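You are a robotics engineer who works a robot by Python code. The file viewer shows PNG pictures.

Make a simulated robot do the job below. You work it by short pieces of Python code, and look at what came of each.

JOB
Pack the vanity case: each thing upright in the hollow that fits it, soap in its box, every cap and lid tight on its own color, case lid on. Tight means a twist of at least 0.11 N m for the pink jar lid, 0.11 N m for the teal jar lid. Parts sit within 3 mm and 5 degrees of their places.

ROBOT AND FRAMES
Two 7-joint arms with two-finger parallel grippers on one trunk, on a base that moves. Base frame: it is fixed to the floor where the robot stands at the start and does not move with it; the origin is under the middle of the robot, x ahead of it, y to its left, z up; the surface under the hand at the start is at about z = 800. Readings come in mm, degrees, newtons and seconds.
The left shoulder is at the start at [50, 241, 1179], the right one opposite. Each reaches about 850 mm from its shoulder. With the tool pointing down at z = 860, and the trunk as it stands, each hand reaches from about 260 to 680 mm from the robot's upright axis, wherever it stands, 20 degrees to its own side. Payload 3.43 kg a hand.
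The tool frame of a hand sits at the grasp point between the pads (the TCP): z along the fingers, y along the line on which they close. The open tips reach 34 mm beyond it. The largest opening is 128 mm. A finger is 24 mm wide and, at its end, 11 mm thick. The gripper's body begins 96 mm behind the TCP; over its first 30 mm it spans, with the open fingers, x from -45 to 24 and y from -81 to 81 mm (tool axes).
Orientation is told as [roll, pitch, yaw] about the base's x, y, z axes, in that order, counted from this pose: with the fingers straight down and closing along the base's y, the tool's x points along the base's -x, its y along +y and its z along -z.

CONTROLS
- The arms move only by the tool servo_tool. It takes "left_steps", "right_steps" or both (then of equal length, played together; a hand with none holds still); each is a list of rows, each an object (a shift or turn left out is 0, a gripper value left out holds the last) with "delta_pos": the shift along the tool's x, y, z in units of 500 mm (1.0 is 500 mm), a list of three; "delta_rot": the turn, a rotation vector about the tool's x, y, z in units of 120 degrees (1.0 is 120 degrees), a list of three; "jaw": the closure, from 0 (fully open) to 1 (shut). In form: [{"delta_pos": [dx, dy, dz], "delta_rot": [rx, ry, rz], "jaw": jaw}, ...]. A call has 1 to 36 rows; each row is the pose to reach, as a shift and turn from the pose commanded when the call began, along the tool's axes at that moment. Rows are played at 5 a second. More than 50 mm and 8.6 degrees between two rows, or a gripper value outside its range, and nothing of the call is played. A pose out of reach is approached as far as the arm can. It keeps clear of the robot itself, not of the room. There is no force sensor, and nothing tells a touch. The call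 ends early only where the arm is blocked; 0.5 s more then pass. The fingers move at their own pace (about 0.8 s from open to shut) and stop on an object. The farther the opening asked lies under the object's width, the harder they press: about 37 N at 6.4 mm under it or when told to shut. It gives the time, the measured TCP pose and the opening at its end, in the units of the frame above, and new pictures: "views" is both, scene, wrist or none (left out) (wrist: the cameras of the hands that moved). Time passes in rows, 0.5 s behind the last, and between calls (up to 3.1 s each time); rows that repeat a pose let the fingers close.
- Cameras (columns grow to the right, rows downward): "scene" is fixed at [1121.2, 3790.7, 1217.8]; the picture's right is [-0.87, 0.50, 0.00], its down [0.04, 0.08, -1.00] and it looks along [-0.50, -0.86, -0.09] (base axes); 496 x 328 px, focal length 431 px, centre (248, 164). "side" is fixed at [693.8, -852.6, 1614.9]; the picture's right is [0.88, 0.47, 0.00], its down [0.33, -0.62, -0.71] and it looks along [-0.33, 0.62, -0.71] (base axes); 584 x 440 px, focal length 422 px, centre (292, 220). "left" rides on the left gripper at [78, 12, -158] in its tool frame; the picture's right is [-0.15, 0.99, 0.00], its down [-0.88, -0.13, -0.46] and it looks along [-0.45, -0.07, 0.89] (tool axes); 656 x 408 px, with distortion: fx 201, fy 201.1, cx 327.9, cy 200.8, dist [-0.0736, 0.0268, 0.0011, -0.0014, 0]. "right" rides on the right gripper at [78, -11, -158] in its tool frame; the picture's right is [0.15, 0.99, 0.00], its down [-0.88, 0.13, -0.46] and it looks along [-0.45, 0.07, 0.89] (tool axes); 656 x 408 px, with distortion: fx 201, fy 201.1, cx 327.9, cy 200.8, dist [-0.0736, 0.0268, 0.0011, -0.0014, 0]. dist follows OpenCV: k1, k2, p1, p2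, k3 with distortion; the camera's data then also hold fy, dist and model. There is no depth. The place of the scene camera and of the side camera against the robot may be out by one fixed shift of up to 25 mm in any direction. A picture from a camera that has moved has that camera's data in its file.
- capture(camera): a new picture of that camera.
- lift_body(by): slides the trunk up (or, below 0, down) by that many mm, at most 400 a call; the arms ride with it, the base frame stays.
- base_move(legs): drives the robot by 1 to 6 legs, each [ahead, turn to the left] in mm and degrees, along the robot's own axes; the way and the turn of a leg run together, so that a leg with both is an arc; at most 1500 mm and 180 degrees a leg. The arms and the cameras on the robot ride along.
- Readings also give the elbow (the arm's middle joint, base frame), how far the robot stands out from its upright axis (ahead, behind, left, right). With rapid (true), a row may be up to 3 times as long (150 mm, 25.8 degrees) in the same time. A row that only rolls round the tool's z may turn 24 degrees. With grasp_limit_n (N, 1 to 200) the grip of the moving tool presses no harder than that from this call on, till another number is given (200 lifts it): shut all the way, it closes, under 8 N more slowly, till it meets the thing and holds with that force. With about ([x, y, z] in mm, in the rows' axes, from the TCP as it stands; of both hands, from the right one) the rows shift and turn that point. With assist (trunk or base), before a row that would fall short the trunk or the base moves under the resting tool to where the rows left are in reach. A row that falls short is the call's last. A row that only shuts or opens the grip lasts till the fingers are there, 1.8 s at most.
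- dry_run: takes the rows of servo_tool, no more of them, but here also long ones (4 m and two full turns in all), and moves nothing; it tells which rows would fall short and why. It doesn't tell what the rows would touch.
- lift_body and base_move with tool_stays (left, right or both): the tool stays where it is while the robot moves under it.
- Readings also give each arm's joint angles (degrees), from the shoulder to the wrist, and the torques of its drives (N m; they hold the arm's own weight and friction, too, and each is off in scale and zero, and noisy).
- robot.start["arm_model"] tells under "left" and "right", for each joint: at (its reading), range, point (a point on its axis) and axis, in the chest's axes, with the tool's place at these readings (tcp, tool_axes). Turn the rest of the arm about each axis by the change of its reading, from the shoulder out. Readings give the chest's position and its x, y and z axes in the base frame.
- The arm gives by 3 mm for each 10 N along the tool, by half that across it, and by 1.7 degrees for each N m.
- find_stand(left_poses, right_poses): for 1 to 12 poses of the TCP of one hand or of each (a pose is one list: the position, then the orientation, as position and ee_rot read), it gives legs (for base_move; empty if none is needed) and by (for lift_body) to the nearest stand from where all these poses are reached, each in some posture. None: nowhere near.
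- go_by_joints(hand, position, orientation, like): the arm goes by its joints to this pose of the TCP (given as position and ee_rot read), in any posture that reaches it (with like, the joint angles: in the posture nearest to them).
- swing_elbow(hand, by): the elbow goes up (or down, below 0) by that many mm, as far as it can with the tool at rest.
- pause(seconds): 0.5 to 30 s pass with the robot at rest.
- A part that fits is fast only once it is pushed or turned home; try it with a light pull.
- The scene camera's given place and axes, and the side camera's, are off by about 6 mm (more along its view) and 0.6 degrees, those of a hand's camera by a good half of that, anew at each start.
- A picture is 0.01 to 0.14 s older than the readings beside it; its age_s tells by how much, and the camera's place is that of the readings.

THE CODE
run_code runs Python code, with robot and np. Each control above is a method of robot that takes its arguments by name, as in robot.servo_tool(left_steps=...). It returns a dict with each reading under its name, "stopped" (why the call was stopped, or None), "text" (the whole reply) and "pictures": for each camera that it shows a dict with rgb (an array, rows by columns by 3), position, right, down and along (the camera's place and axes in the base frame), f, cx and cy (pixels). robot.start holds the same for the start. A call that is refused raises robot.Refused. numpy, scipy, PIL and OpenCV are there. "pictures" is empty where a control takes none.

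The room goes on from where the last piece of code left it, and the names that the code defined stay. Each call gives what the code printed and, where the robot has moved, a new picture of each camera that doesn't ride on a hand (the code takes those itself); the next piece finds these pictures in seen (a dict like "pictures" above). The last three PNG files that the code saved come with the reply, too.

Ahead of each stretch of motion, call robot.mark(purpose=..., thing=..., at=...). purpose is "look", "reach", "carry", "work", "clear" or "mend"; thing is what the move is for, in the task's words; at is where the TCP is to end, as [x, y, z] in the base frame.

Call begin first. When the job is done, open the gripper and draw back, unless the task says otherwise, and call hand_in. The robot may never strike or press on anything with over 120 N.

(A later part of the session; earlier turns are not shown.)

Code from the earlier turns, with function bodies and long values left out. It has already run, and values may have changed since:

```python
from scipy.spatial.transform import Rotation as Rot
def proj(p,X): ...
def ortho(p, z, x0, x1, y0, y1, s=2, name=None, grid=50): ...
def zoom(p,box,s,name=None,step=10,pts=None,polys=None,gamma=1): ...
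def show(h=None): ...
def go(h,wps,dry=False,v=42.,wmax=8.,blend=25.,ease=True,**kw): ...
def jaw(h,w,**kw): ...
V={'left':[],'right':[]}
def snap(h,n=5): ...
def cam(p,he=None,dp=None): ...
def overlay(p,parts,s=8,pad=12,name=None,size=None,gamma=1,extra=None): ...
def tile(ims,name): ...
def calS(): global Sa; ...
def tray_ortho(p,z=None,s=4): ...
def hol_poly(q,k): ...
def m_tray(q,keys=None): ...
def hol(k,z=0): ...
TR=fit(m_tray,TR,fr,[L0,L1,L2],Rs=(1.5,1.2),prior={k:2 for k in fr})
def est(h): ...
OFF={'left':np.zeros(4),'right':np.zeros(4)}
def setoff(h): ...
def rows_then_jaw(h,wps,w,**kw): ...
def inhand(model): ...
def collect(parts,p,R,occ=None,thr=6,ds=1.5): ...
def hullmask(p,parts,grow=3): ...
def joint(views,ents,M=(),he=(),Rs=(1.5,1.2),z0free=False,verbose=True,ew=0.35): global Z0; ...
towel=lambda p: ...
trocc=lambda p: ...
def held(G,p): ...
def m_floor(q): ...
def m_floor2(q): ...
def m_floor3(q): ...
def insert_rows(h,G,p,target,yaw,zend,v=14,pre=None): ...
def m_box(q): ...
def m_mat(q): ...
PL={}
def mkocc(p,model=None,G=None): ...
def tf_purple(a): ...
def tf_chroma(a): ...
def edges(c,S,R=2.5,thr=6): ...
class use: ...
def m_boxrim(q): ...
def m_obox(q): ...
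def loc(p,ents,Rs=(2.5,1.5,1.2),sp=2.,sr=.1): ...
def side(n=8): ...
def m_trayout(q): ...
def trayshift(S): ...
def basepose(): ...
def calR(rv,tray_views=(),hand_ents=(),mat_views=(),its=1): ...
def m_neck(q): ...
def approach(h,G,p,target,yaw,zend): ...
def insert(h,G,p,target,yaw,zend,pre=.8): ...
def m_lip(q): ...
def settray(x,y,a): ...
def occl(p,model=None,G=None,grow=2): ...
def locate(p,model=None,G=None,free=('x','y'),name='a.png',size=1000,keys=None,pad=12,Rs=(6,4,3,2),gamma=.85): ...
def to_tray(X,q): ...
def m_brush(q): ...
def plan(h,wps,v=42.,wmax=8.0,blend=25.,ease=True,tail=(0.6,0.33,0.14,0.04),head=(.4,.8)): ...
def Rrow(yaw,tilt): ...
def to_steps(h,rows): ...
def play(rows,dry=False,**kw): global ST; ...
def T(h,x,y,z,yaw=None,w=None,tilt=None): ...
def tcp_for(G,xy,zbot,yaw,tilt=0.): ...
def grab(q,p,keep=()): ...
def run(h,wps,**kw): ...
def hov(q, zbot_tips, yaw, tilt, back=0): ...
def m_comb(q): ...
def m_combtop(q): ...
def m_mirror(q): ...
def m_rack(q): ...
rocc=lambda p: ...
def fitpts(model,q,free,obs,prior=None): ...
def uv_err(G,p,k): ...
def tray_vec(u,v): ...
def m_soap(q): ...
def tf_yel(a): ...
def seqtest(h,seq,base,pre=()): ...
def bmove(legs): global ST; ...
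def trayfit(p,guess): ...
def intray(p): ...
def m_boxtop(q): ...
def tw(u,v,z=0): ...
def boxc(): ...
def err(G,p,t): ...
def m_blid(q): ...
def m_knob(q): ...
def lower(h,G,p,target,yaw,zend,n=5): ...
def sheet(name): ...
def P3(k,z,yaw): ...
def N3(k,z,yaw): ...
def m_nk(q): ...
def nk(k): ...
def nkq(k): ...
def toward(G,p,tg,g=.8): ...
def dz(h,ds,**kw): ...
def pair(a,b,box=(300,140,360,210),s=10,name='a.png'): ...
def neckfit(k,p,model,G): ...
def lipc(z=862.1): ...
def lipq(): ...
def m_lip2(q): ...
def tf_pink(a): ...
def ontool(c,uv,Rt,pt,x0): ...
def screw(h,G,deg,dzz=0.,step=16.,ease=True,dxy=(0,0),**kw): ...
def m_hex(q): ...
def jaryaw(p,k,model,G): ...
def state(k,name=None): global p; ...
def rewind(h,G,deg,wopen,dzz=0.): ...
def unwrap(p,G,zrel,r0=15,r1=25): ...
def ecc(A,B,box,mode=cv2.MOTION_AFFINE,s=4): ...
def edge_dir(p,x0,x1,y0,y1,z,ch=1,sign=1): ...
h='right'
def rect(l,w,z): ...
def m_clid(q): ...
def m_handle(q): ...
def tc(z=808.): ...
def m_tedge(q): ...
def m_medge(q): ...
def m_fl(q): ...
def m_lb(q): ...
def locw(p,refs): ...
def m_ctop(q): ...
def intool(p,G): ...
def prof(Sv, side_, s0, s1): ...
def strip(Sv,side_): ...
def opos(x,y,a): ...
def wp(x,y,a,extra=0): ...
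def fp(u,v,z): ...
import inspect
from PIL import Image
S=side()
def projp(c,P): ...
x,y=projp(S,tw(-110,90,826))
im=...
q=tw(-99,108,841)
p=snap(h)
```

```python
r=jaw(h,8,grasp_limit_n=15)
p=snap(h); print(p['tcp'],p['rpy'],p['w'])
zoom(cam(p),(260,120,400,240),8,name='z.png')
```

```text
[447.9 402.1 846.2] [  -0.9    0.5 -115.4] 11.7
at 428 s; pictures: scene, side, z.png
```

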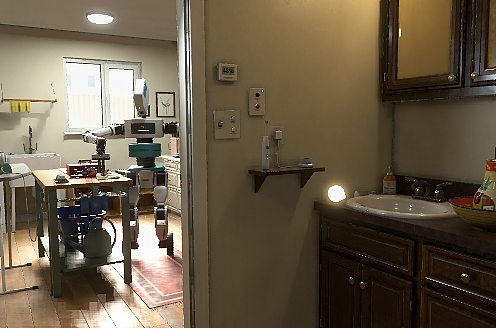

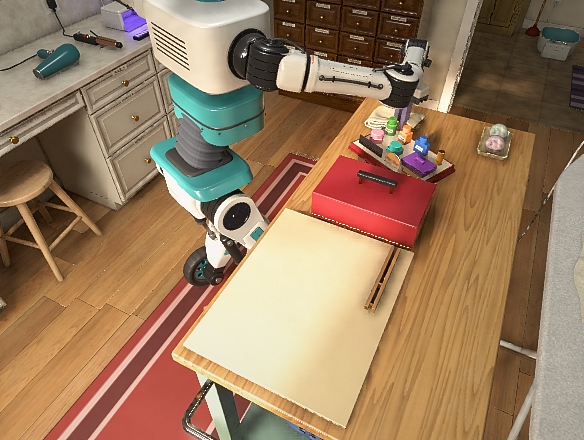

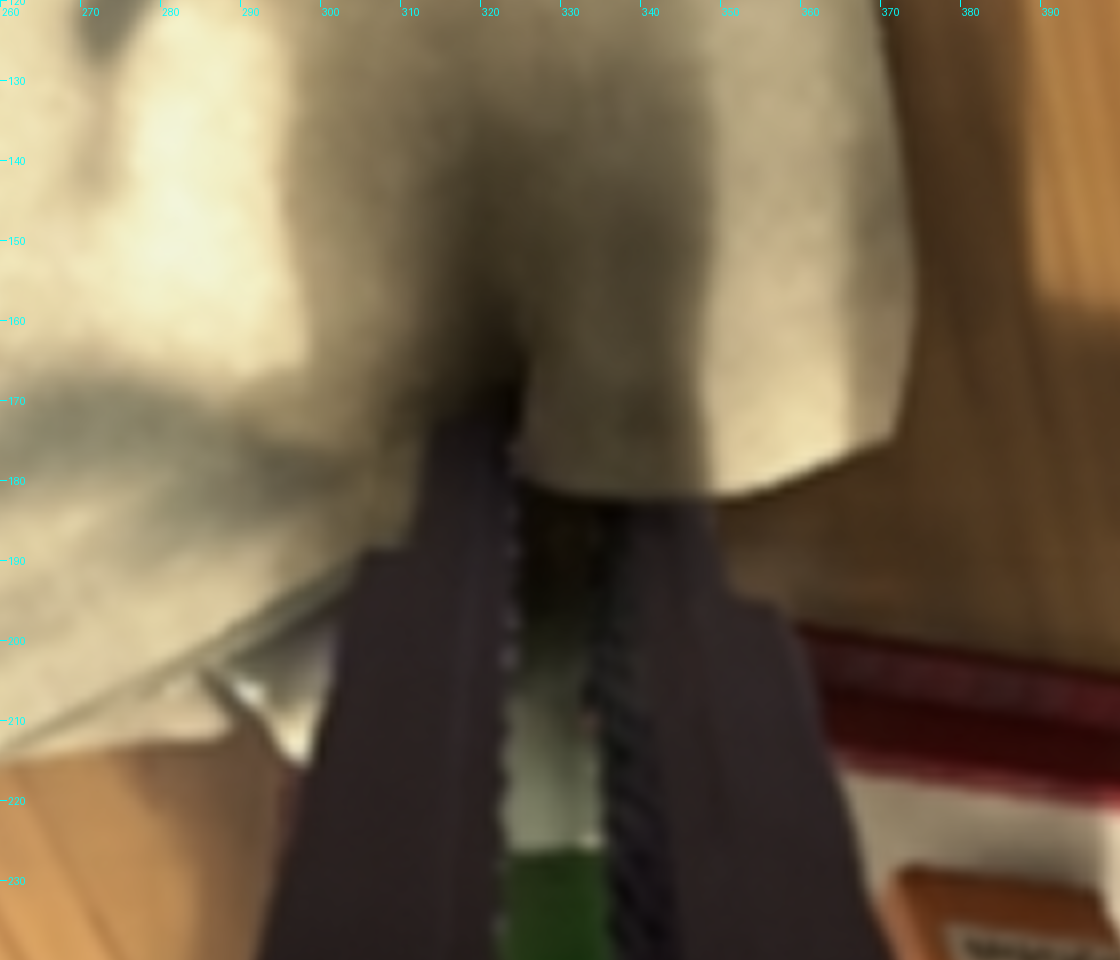

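```python
p0=p
q=tw(-101,124,868)
robot.mark(purpose='mend',thing='towel corner lying on the case rim',at=[float(q[0]),float(q[1]),868.0])
q1=tw(-101,111,858)
r=run(h,[T(h,q1[0],q1[1],858,-115.63,8),T(h,q[0],q[1],868,-115.63,8)],v=14,blend=6)
p=snap(h); print(p['tcp'],p['rpy'],p['w'])
zoom(cam(p),(240,110,420,270),6,name='z.png')
```

```text
7 rows: every row is in reach
right pos [458.6, 411.8, 866.4] rot [0.0, -0.2, -115.7] w 9.9 | cmd [458.3 410.6 868.1] -115.7 
   q [77.6, 37.2, -81.7, 67.5, -99.3, 86.9, 33.1] tau [18.19, 0.73, 6.85, 0.12, -0.44, -0.12, 0.0]
t 429.7 stopped None base [-19.1, -13.8, 67.6] chest [-18.4, -11.0, 1175.7]
[458.6 411.8 866.4] [   0.    -0.2 -115.7] 9.9
at 430 s; pictures: scene, side, z.png
```

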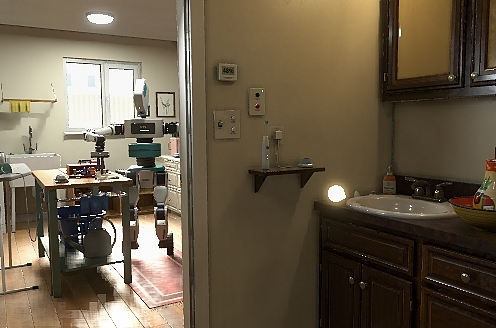

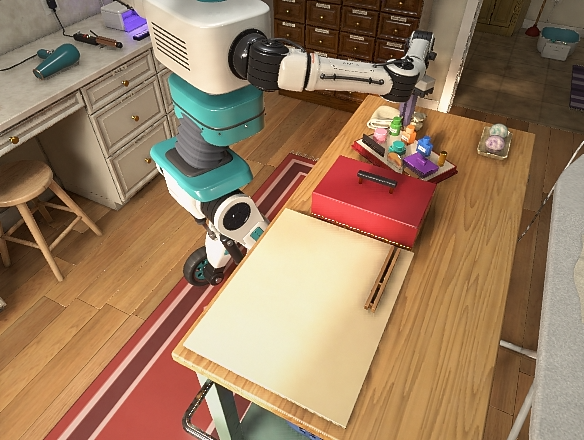

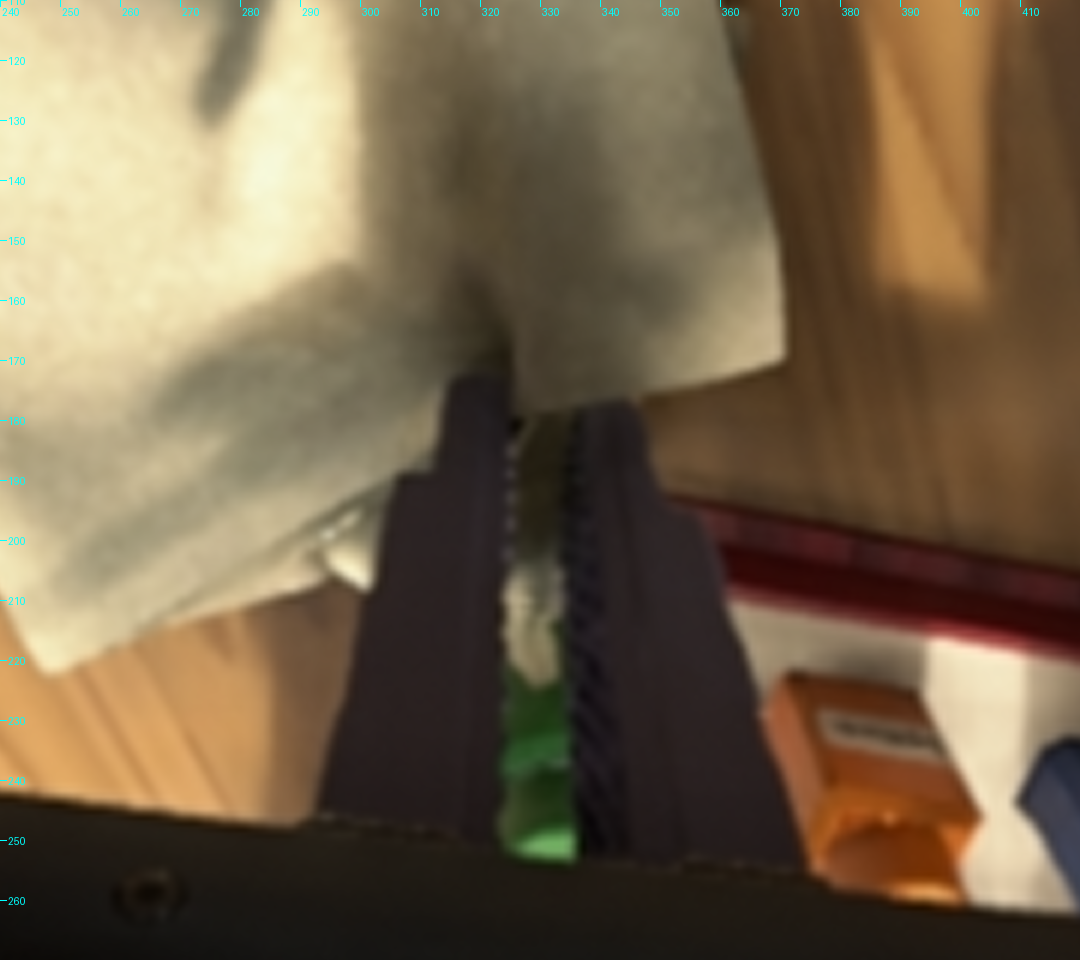

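```python
S2=side()
def crop(S,box=(335,85,475,205),s=7):
    return Image.fromarray(np.clip(S['rgb'],0,255).astype(np.uint8)).crop(box).resize(((box[2]-box[0])*s,(box[3]-box[1])*s),Image.BICUBIC)
a=crop(S); b=crop(S2)
a.save('a.png'); b.save('b.png')
Image.fromarray(np.clip(p['rgb'],0,255).astype(np.uint8)).resize((1312,816),Image.LANCZOS).save('now.png')
```

```text
at 430 s; pictures: a.png, b.png, now.png
```

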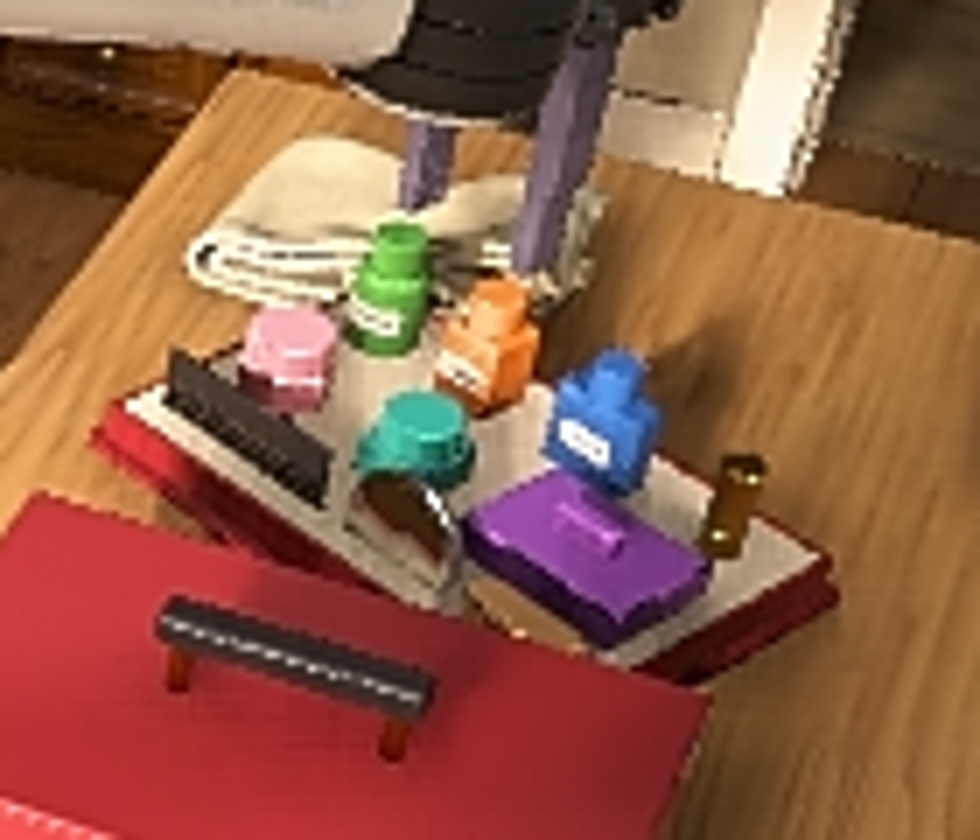

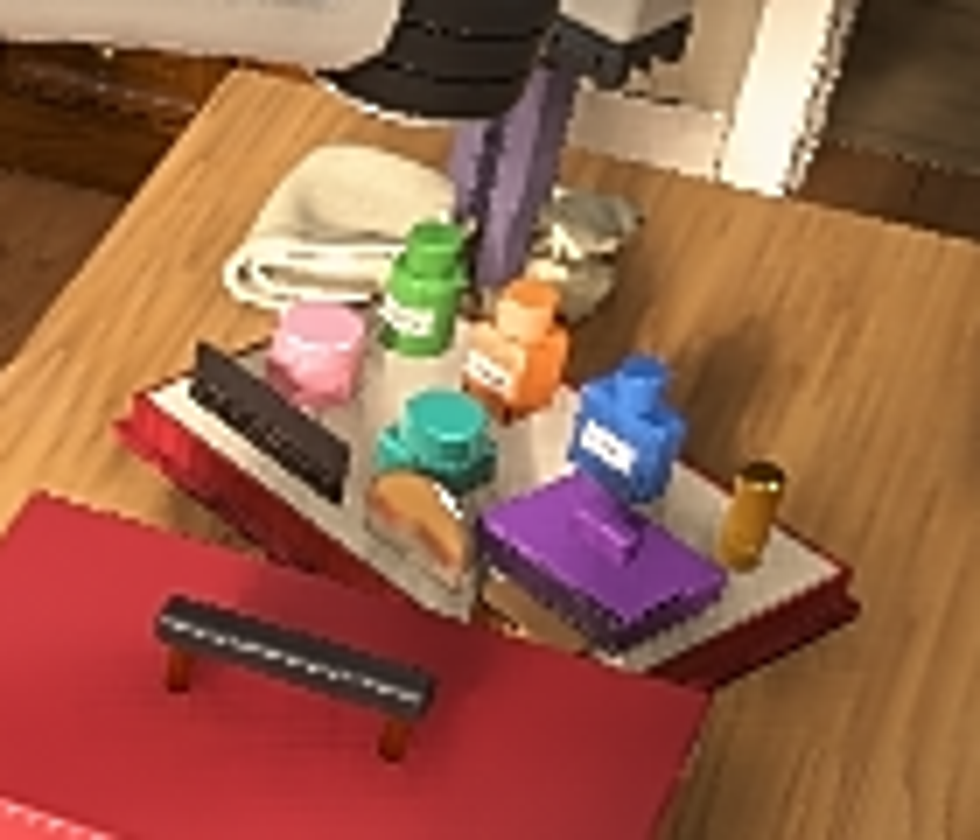

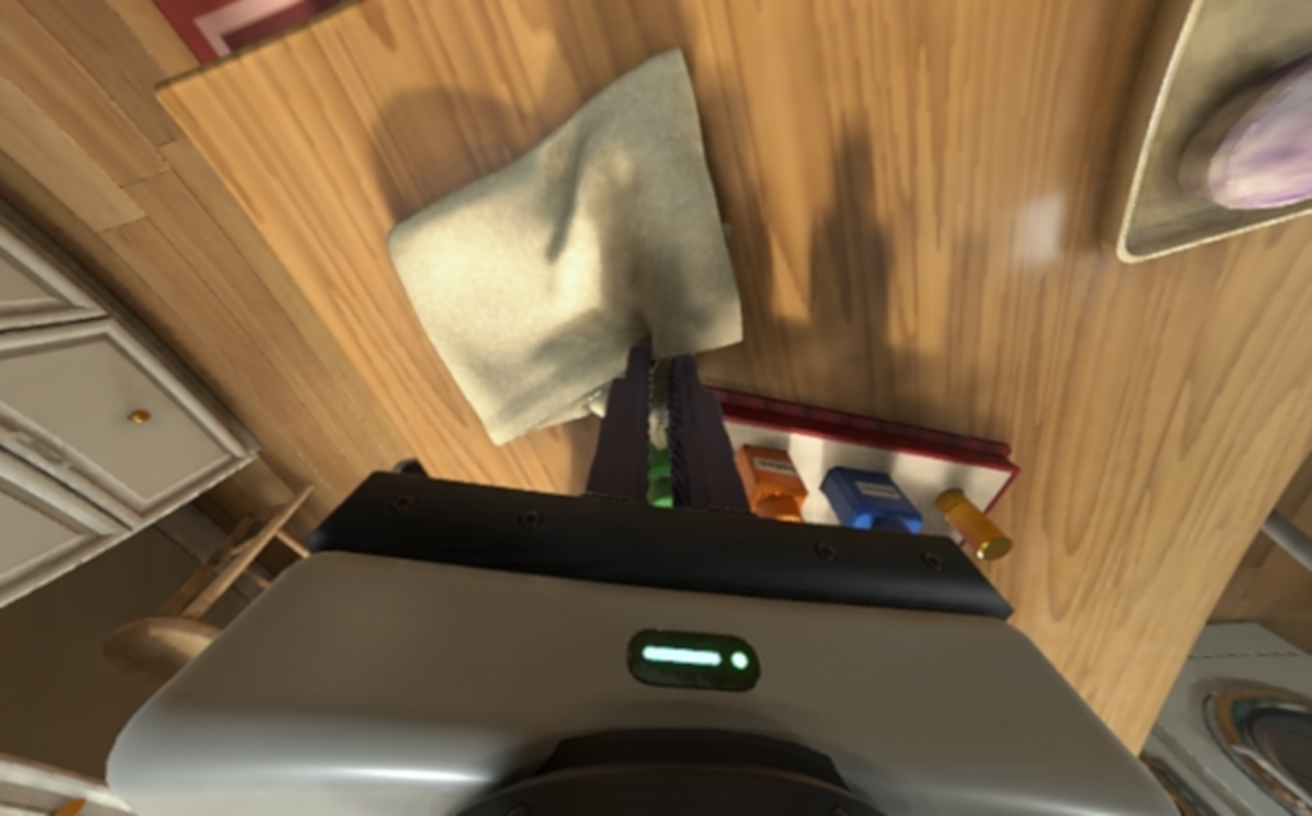

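```python
print(type(V), len(V))
ks=list(V.keys()) if isinstance(V,dict) else None
for k in ks:
    v=V[k]
    print(k, round(v['t']), np.round(v['tcp']), np.round(v['rpy'][2]), end=' | ')
```

```text
<class 'dict'> 2
Traceback (most recent call last):
  File "code219", line 5, in <module>
    print(k, round(v['t']), np.round(v['tcp']), np.round(v['rpy'][2]), end=' | ')
                   ~^^^^^
TypeError: list indices must be integers or slices, not str
at 430 s; pictures: none, as the robot has not moved
```

```python
for hh in V:
    for i,v in enumerate(V[hh]):
        print(hh[0].upper()+str(i), round(v['t']), np.round(v['tcp']).astype(int).tolist(), int(v['rpy'][2]), end=' | ')
    print()
```

```text
Traceback (most recent call last):
  File "code220", line 3, in <module>
    print(hh[0].upper()+str(i), round(v['t']), np.round(v['tcp']).astype(int).tolist(), int(v['rpy'][2]), end=' | ')
                                      ~^^^^^
KeyError: 't'
at 430 s; pictures: none, as the robot has not moved
```

```python
for hh in V:
    for i,v in enumerate(V[hh]):
        try: print(hh[0].upper()+str(i), round(v.get('t',-1)), np.round(v['tcp']).astype(int).tolist(), int(v['rpy'][2]), end=' | ')
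        except Exception as e: print(hh[0].upper()+str(i),'?',end=' | ')
    print()
```

```text
L0 -1 [430, 97, 1151] 0 | L1 10 [470, -45, 1150] -18 | L2 13 [582, -1, 924] 53 | L3 15 [586, -1, 864] 55 | L4 18 [499, 348, 898] 53 | L5 20 [498, 348, 873] 53 | L6 25 [322, -228, 925] 53 | L7 28 [324, -232, 867] 52 | L8 32 [450, 386, 900] 52 | L9 34 [450, 384, 870] 52 | L10 38 [396, -164, 898] 90 | L11 41 [398, -171, 859] 90 | L12 44 [556, 224, 883] 143 | L13 46 [558, 223, 865] 143 | L14 51 [500, -155, 902] 115 | L15 53 [498, -154, 859] 115 | L16 57 [478, 283, 887] 143 | L17 59 [479, 282, 860] 143 | L18 62 [456, 281, 1001] 143 | L19 205 [468, 180, 1001] 131 | L20 209 [509, -88, 868] 89 | L21 211 [509, -87, 836] 90 | L22 214 [498, 353, 932] 110 | L23 215 [495, 352, 912] 110 | L24 216 [499, 350, 908] 110 | L25 218 [498, 352, 902] 110 | L26 218 [498, 351, 901] 109 | L27 220 [498, 351, 908] 109 | L28 224 [426, -90, 869] 89 | L29 227 [425, -93, 836] 90 | L30 230 [447, 389, 929] 110 | L31 231 [451, 388, 914] 110 | L32 232 [449, 388, 904] 110 | L33 233 [450, 388, 899] 110 | L34 235 [450, 389, 908] 110 | L35 241 [462, -284, 889] 91 | L36 244 [463, -284, 854] 91 | L37 248 [608, 266, 926] 109 | L38 249 [609, 268, 904] 109 | L39 250 [608, 268, 886] 109 | L40 251 [609, 268, 881] 109 | L41 252 [608, 269, 887] 109 | L42 257 [318, -111, 877] 174 | L43 261 [317, -114, 847] 175 | L44 267 [410, 335, 909] -55 | L45 268 [412, 335, 892] -55 | L46 270 [412, 333, 885] -55 | L47 271 [413, 334, 884] -55 | L48 274 [411, 337, 882] 134 | L49 277 [412, 336, 881] 50 | L50 280 [413, 334, 880] -16 | L51 283 [412, 336, 879] 134 | L52 285 [412, 336, 879] 109 | L53 286 [412, 336, 877] 86 | L54 287 [412, 336, 877] 62 | L55 288 [412, 336, 877] 38 | L56 289 [413, 335, 877] 14 | L57 290 [411, 336, 877] 8 | L58 292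 [411, 335, 877] 0 | L59 293 [411, 335, 877] -8 | L60 293 [411, 335, 877] -16 | L61 294 [412, 336, 877] -23 | L62 299 [411, 335, 878] 133 | L63 300 [413, 336, 878] 114 | L64 301 [411, 335, 878] 94 | L65 302 [411, 335, 878] 74 | L66 302 [412, 335, 877] 54 | L67 304 [414, 335, 877] 57 | L68 308 [301, -319, 878] 149 | L69 311 [303, -318, 849] 149 | L70 316 [476, 287, 910] -65 | L71 317 [476, 287, 891] -65 | L72 318 [477, 286, 886] -65 | L73 321 [476, 287, 884] 130 | L74 324 [477, 286, 882] -29 | L75 330 [478, 286, 881] -114 | L76 333 [478, 287, 880] 79 | L77 334 [478, 287, 880] 59 | L78 335 [476, 285, 879] 39 | L79 336 [475, 287, 880] 20 | L80 337 [476, 286, 879] 22 | L81 340 [468, 229, 1000] 70 | L82 344 [-156, 502, 1000] 148 | 
R0 -1 [294, -229, 1048] 0 | R1 10 [208, -644, 1051] 140 | R2 65 [640, -93, 1050] -151 | R3 67 [724, -137, 912] -152 | R4 70 [727, -141, 866] -153 | R5 74 [557, 308, 898] 143 | R6 75 [555, 308, 894] 143 | R7 77 [556, 308, 875] 143 | R8 82 [695, -263, 896] -170 | R9 85 [698, -264, 850] -171 | R10 90 [415, 332, 880] -156 | R11 92 [414, 332, 860] -156 | R12 98 [698, -351, 899] -169 | R13 101 [702, -349, 851] -170 | R14 105 [615, 263, 881] -170 | R15 106 [612, 268, 880] -170 | R16 108 [611, 268, 860] -170 | R17 115 [722, -438, 886] 128 | R18 117 [720, -438, 855] 128 | R19 122 [528, 173, 888] -127 | R20 123 [528, 169, 881] -127 | R21 124 [528, 173, 881] -127 | R22 126 [526, 173, 865] -127 | R23 127 [528, 172, 863] -127 | R24 131 [605, -277, 919] -90 | R25 133 [606, -277, 876] -90 | R26 138 [473, 224, 897] -38 | R27 140 [476, 221, 876] -37 | R28 144 [602, -174, 900] -89 | R29 148 [605, -177, 869] -89 | R30 152 [404, 278, 894] -37 | R31 153 [401, 277, 887] -37 | R32 155 [401, 278, 883] -37 | R33 157 [400, 277, 887] -37 | R34 158 [400, 278, 881] -37 | R35 160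 [401, 278, 867] -37 | R36 163 [426, 237, 966] -49 | R37 169 [331, -492, 900] -179 | R38 172 [332, -488, 860] -179 | R39 178 [554, 226, 901] -127 | R40 178 [553, 231, 894] -127 | R41 180 [551, 230, 872] -127 | R42 181 [552, 231, 872] -127 | R43 185 [397, -289, 885] -89 | R44 188 [398, -287, 858] -89 | R45 192 [552, 228, 894] -37 | R46 193 [551, 230, 887] -37 | R47 195 [550, 228, 879] -37 | R48 196 [551, 229, 879] -37 | R49 196 [550, 229, 878] -37 | R50 198 [551, 228, 879] -37 | R51 202 [435, -285, 1000] -120 | R52 344 [491, -121, 1002] -100 | R53 347 [646, -281, 878] -178 | R54 350 [645, -281, 845] -178 | R55 354 [555, 309, 927] -167 | R56 355 [555, 308, 914] -167 | R57 356 [556, 309, 912] -167 | R58 357 [556, 311, 904] -167 | R59 359 [556, 310, 898] -167 | R60 360 [556, 310, 905] -167 | R61 361 [557, 309, 898] -167 | R62 366 [508, -467, 984] 180 | R63 368 [512, -468, 932] -179 | R64 374 [438, 161, 1021] 141 | R65 377 [498, 285, 957] 141 | R66 378 [501, 286, 956] 141 | R67 379 [501, 285, 951] 141 | R68 383 [499, -4, 932] 179 | R69 388 [503, 354, 930] -128 | R70 390 [499, 353, 872] -127 | R71 393 [483, 322, 873] -109 | R72 395 [483, 320, 872] -114 | R73 397 [373, 348, 894] -114 | R74 400 [397, 400, 845] -112 | R75 403 [424, 385, 944] -113 | R76 413 [449, 420, 846] -101 | R77 416 [464, 475, 868] -91 | R78 420 [440, 400, 965] -113 | R79 422 [456, 396, 892] -115 | R80 422 [456, 396, 892] -115 | R81 424 [453, 399, 846] -115 | R82 428 [448, 402, 846] -115 | R83 430 [459, 412, 866] -115 |
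at 430 s; pictures: none, as the robot has not moved
```

```python
import cv2
from PIL import ImageDraw
def projd(v,P):
    d=np.array(P,float)-np.array(v['position']); 
    X=np.array([[d@np.array(v['right']),d@np.array(v['down']),d@np.array(v['along'])]])
    K=np.array([[v['f'],0,v['cx']],[0,v.get('fy',v['f']),v['cy']],[0,0,1.]])
    uv,_=cv2.projectPoints(X,np.zeros(3),np.zeros(3),K,np.array(v.get('dist',[0]*5),float))
    return uv[0,0], X[0,2]
def cropat(v,P,mm=70,out=480,label=''):
    uv,z=projd(v,P); r=max(12,mm*v['f']/max(z,60))
    M=np.array([[out/(2*r),0,out/2-uv[0]*out/(2*r)],[0,out/(2*r),out/2-uv[1]*out/(2*r)]])
    im=cv2.warpAffine(np.clip(v['rgb'],0,255).astype(np.uint8),M,(out,out),flags=cv2.INTER_CUBIC)
    im=Image.fromarray(im); ImageDraw.Draw(im).text((5,5),label,fill=(0,255,255)); return im
def sheet(lst,name,n=3,out=480,mm=70):
    ims=[cropat(V['left' if k[0]=='L' else 'right'][int(k[1:])],P,mm,out,k) for k,P in lst]
    W=Image.new('RGB',(n*out,((len(ims)+n-1)//n)*out))
    for i,im in enumerate(ims): W.paste(im,((i%n)*out,(i//n)*out))
    W.save(name)
P0=(440,425,822)
sheet([(k,P0) for k in ('L0','L1','L4','L5','L8','L9')],'a.png')
sheet([(k,P0) for k in ('L17','L18','R5','R10','R11','R36')],'b.png')
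sheet([(k,P0) for k in ('L22','L27','L30','L44','L49','L53')],'c.png')
```

```text
at 430 s; pictures: a.png, b.png, c.png
```

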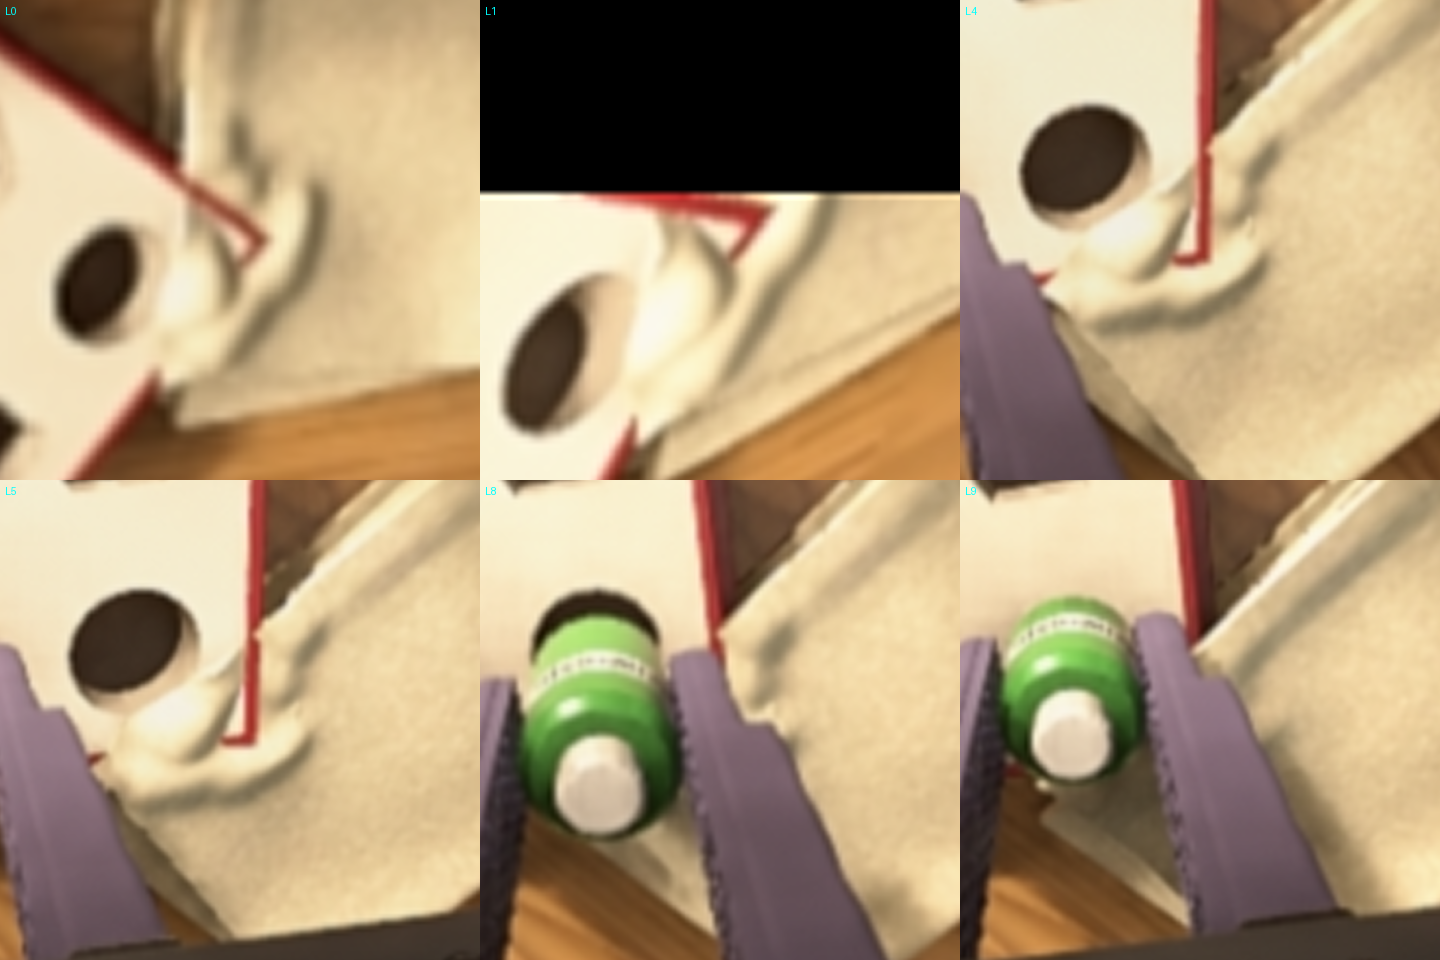

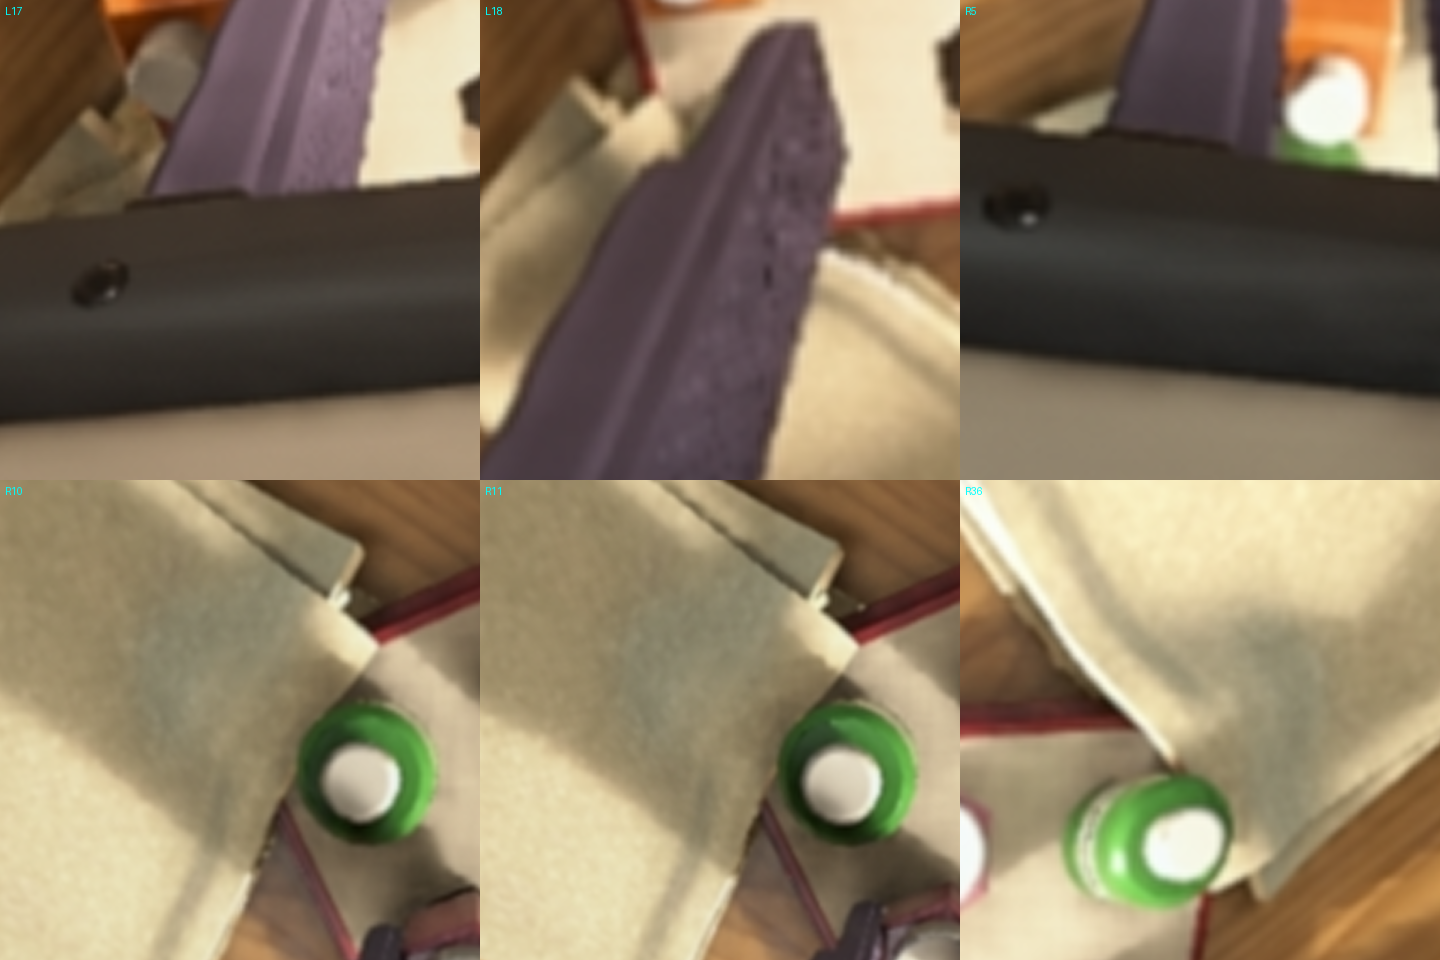

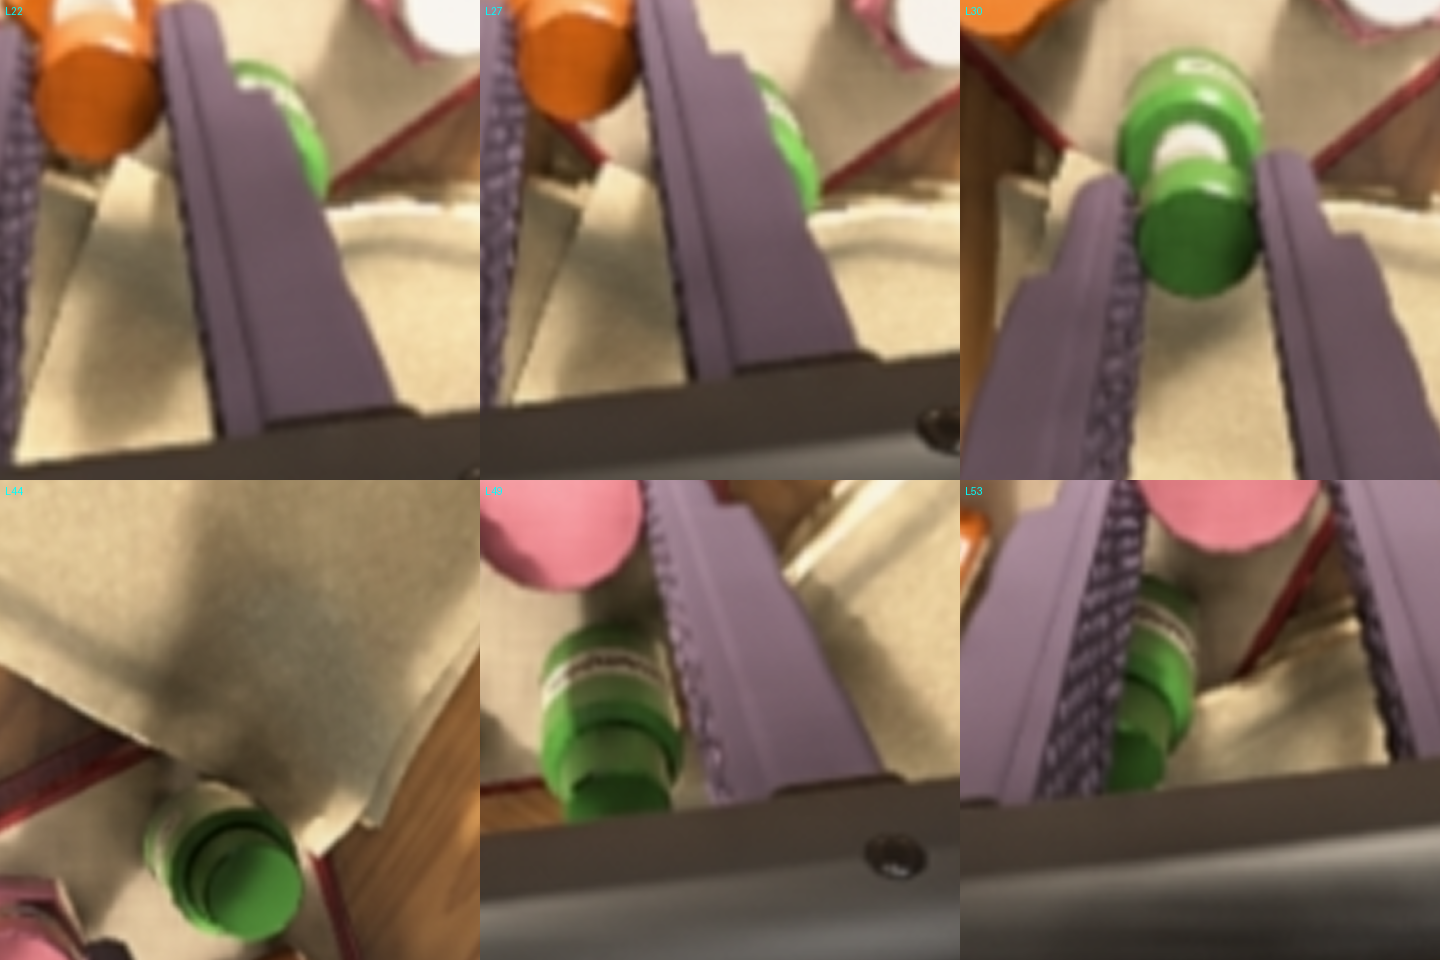

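```python
TRold=dict(TR)
def trpolys(q):
    R=Rot.from_euler('z',q['a'],degrees=True).as_matrix()
    out=[]
    for (l,w,z) in ((278,183,800),(278,183,808),(269.5,174,826.8),(261.7,166.2,824.8)):
        P=np.array([[-l/2,-w/2,0],[l/2,-w/2,0],[l/2,w/2,0],[-l/2,w/2,0],[-l/2,-w/2,0]])+[.2,.57,0]
        P=np.vstack([np.linspace(P[i],P[i+1],15) for i in range(4)])
        out.append(P@R.T+[q['x'],q['y'],z])
    return out
def drawp(v,polys,box,s,name):
    im=Image.fromarray(np.clip(v['rgb'],0,255).astype(np.uint8)).crop(box).resize(((box[2]-box[0])*s,(box[3]-box[1])*s),Image.BICUBIC)
    d=ImageDraw.Draw(im); c=cam(v) if 'tcp' in v else v
    for P,col in zip(polys,['cyan','lime','yellow','blue']*5):
        uv=(proj(c,P)+.5-[box[0],box[1]])*s
        d.line([tuple(x) for x in uv],fill=col,width=1)
    im.save(name)
drawp(V['right'][81],trpolys(TRold),(280,160,540,280),5,'a.png')
drawp(V['right'][82],trpolys(TRold),(280,160,540,280),5,'b.png')
drawp(V['right'][83],trpolys(dict(x=508,y=260,a=-28.5)),(280,160,540,280),5,'c.png')
```

```text
at 430 s; pictures: a.png, b.png, c.png
```

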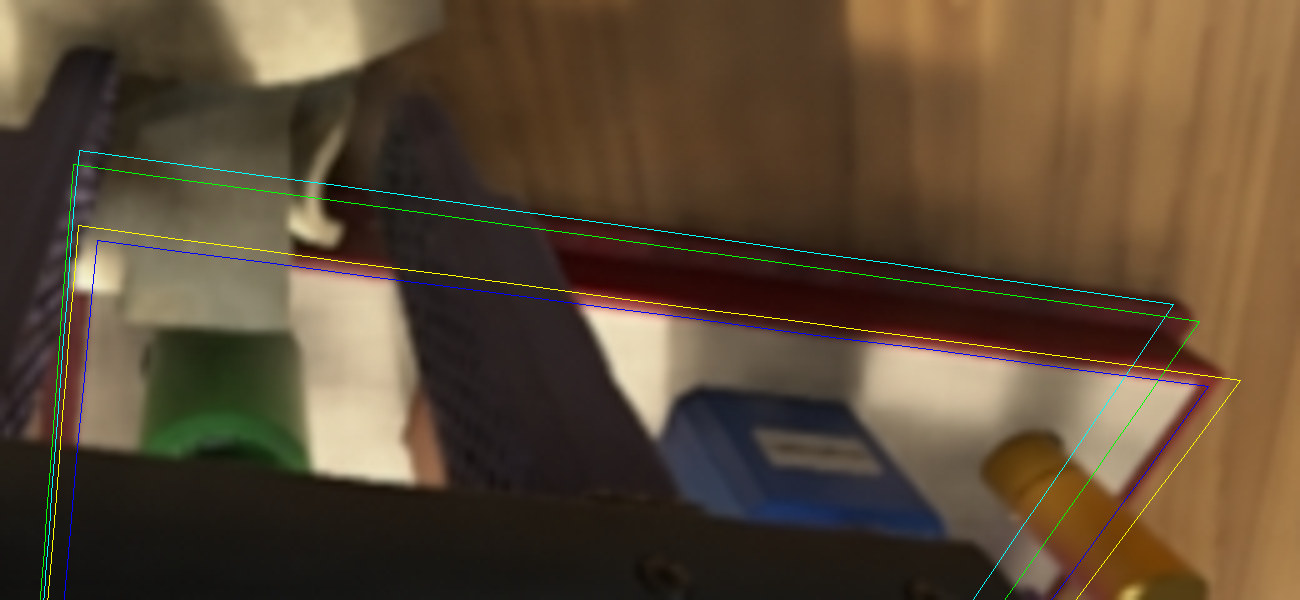

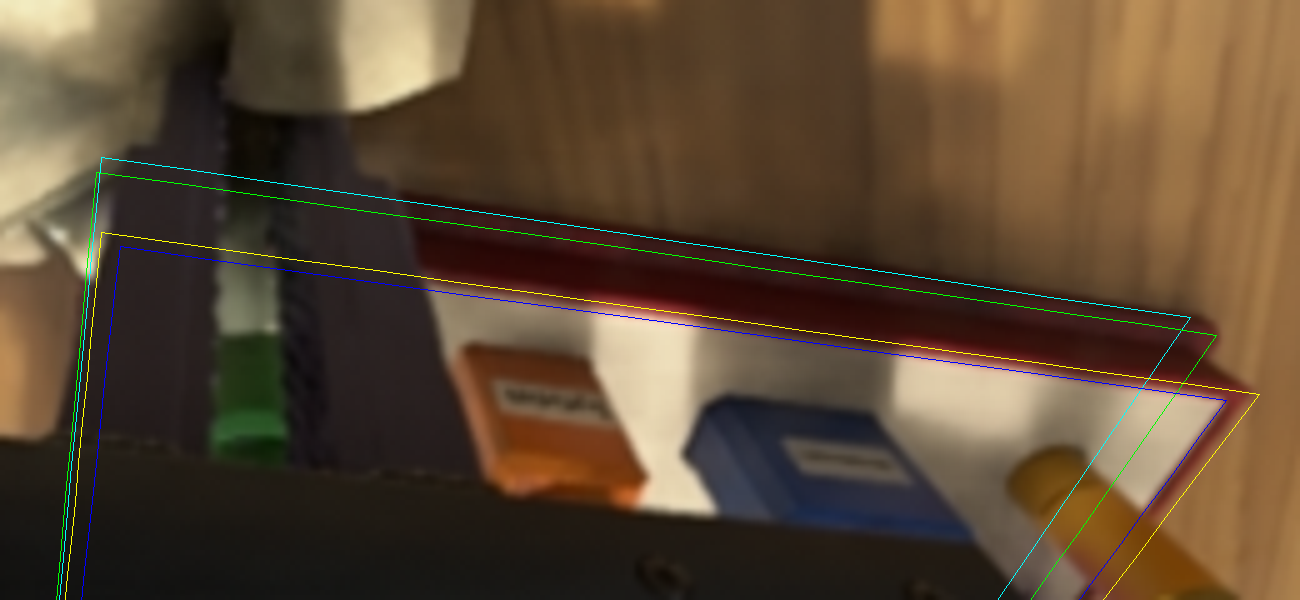

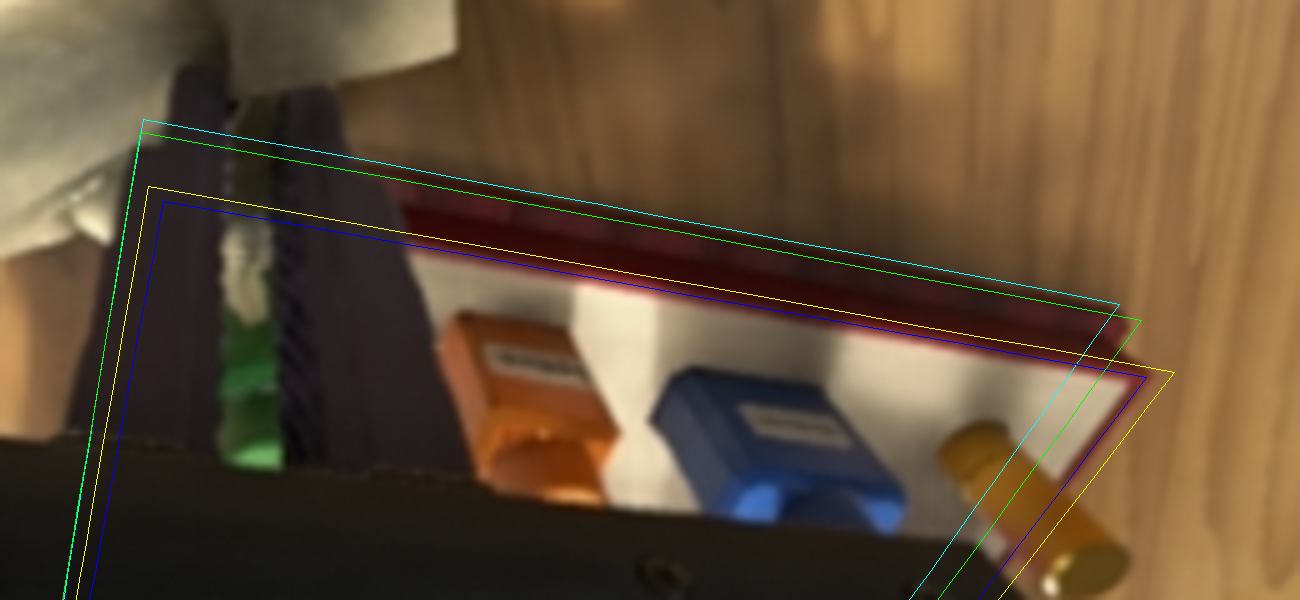

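```python
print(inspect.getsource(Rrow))
settray(506,258,-28.5)
p=V['right'][83]
off_save=OFF['right'].copy()
locate(p,None,None,name=None,Rs=(4,3,2))
print(OFF['right'],off_save,p['dp'])
drawp(p,trpolys(TR),(280,160,540,280),5,'c.png')
for k,(m,q) in PL.items(): print(k,{a:round(float(b),1) for a,b in q.items() if np.isscalar(b)})
print(Rrow(0,30).round(2))
```

```text
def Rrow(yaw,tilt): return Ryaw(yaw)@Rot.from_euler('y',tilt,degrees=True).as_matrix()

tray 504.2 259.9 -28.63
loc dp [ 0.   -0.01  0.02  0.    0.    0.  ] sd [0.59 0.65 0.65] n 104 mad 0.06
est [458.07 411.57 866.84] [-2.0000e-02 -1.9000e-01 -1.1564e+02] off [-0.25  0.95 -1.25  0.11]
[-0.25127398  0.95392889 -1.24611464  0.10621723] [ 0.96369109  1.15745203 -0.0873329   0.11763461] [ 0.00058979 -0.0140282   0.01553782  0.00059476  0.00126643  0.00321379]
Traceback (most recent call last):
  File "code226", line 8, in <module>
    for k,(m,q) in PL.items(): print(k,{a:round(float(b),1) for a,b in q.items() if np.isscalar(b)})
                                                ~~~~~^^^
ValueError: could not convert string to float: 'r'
at 430 s; pictures: c.png
```

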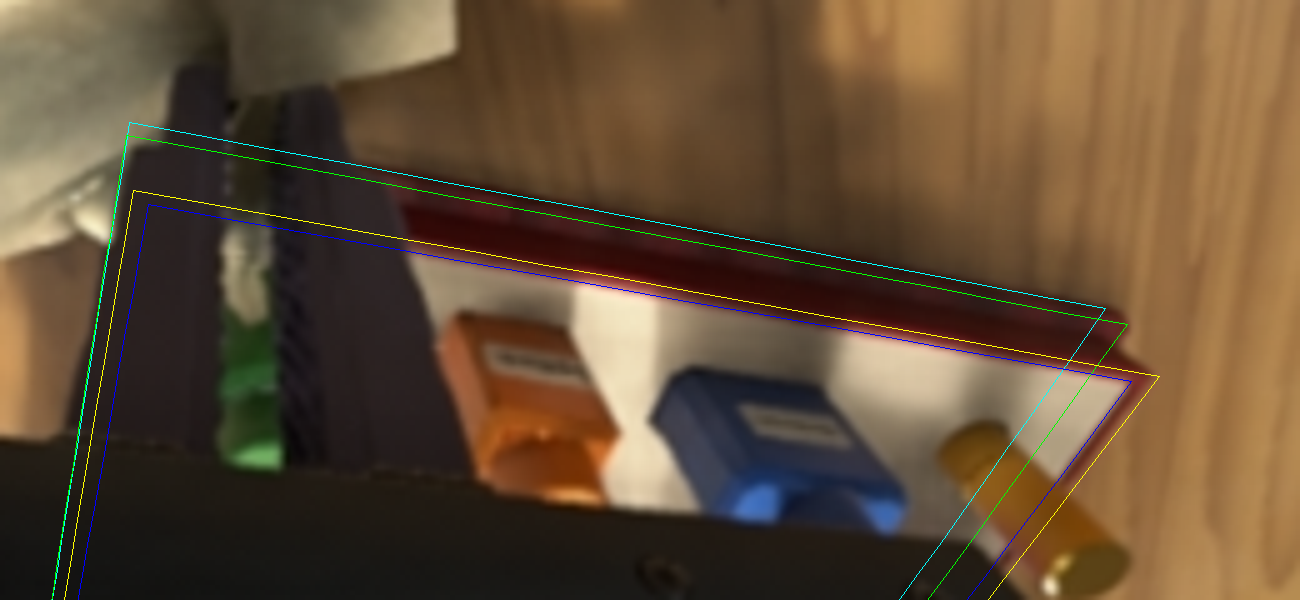

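```python
OFF['right']=off_save.copy()
hl='left'
for tilt in (35,45):
    s,c=np.sin(np.radians(tilt)),np.cos(np.radians(tilt))
    u=-124+12*c-34*s; z=824.8+12*s+34*c
    q=tw(u,-11.4,z); qh=tw(u-12,-11.4,z+35)
    print(tilt,q.round(1),qh.round(1))
    go(hl,[(qh[0]-110,qh[1]+50,qh[2]+45,TR['a']+180,61,tilt),(qh[0],qh[1],qh[2],TR['a']+180,61,tilt),(q[0],q[1],q[2]-10,TR['a']+180,61,tilt)],dry=True)
```

```text
35 [381.4 313.9 859.5] [370.9 319.7 894.5]
22 rows: every row is in reach
45 [376.2 316.8 857.3] [365.7 322.5 892.3]
22 rows: every row is in reach
at 430 s; pictures: scene, side
```

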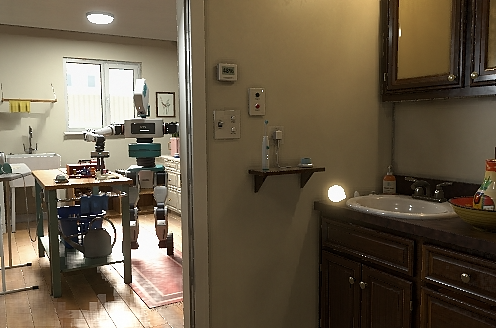

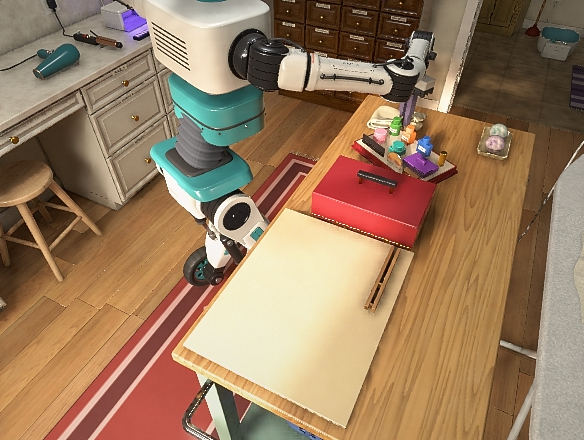

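```python
robot.mark(purpose='mend',thing='vanity case, held still while the caught towel is pulled off',at=[float(x) for x in q])
run(hl,[(qh[0]-110,qh[1]+50,qh[2]+45,TR['a']+180,61,45),(qh[0],qh[1],qh[2],TR['a']+180,61,45)],blend=60)
pl=snap(hl); print(pl['tcp'],pl['rpy'])
Image.fromarray(np.clip(pl['rgb'],0,255).astype(np.uint8)).resize((1312,816),Image.LANCZOS).save('now.png')
drawp(pl,trpolys(TR),(140,60,460,280),4,'c.png')
show('right')
```

```text
21 rows: every row is in reach
left pos [364.2, 321.1, 891.3] rot [0.2, 44.8, 151.5] w 60.0 | cmd [365.7 322.5 892.3] 151.4 
   q [69.1, -2.8, -81.7, 66.0, -86.8, 51.6, -38.2] tau [13.25, -2.18, 6.07, 2.17, 0.43, -0.82, -0.04]
t 434.1 stopped None base [-19.2, -13.8, 67.6] chest [-19.2, -12.0, 1176.1]
[364.2 321.1 891.3] [  0.2  44.8 151.5]
right pos [458.5, 411.8, 866.4] rot [0.0, -0.1, -115.7] w 9.9 | cmd [458.3 410.6 868.1] -115.7 
   q [77.5, 37.2, -81.7, 67.5, -99.4, 86.8, 33.1] tau [17.08, 1.35, 6.68, 0.47, -0.3, -0.1, 0.02]
t 434.1 stopped None base [-19.2, -13.8, 67.6] chest [-19.2, -12.0, 1176.1]
at 434 s; pictures: scene, side, now.png, c.png
```

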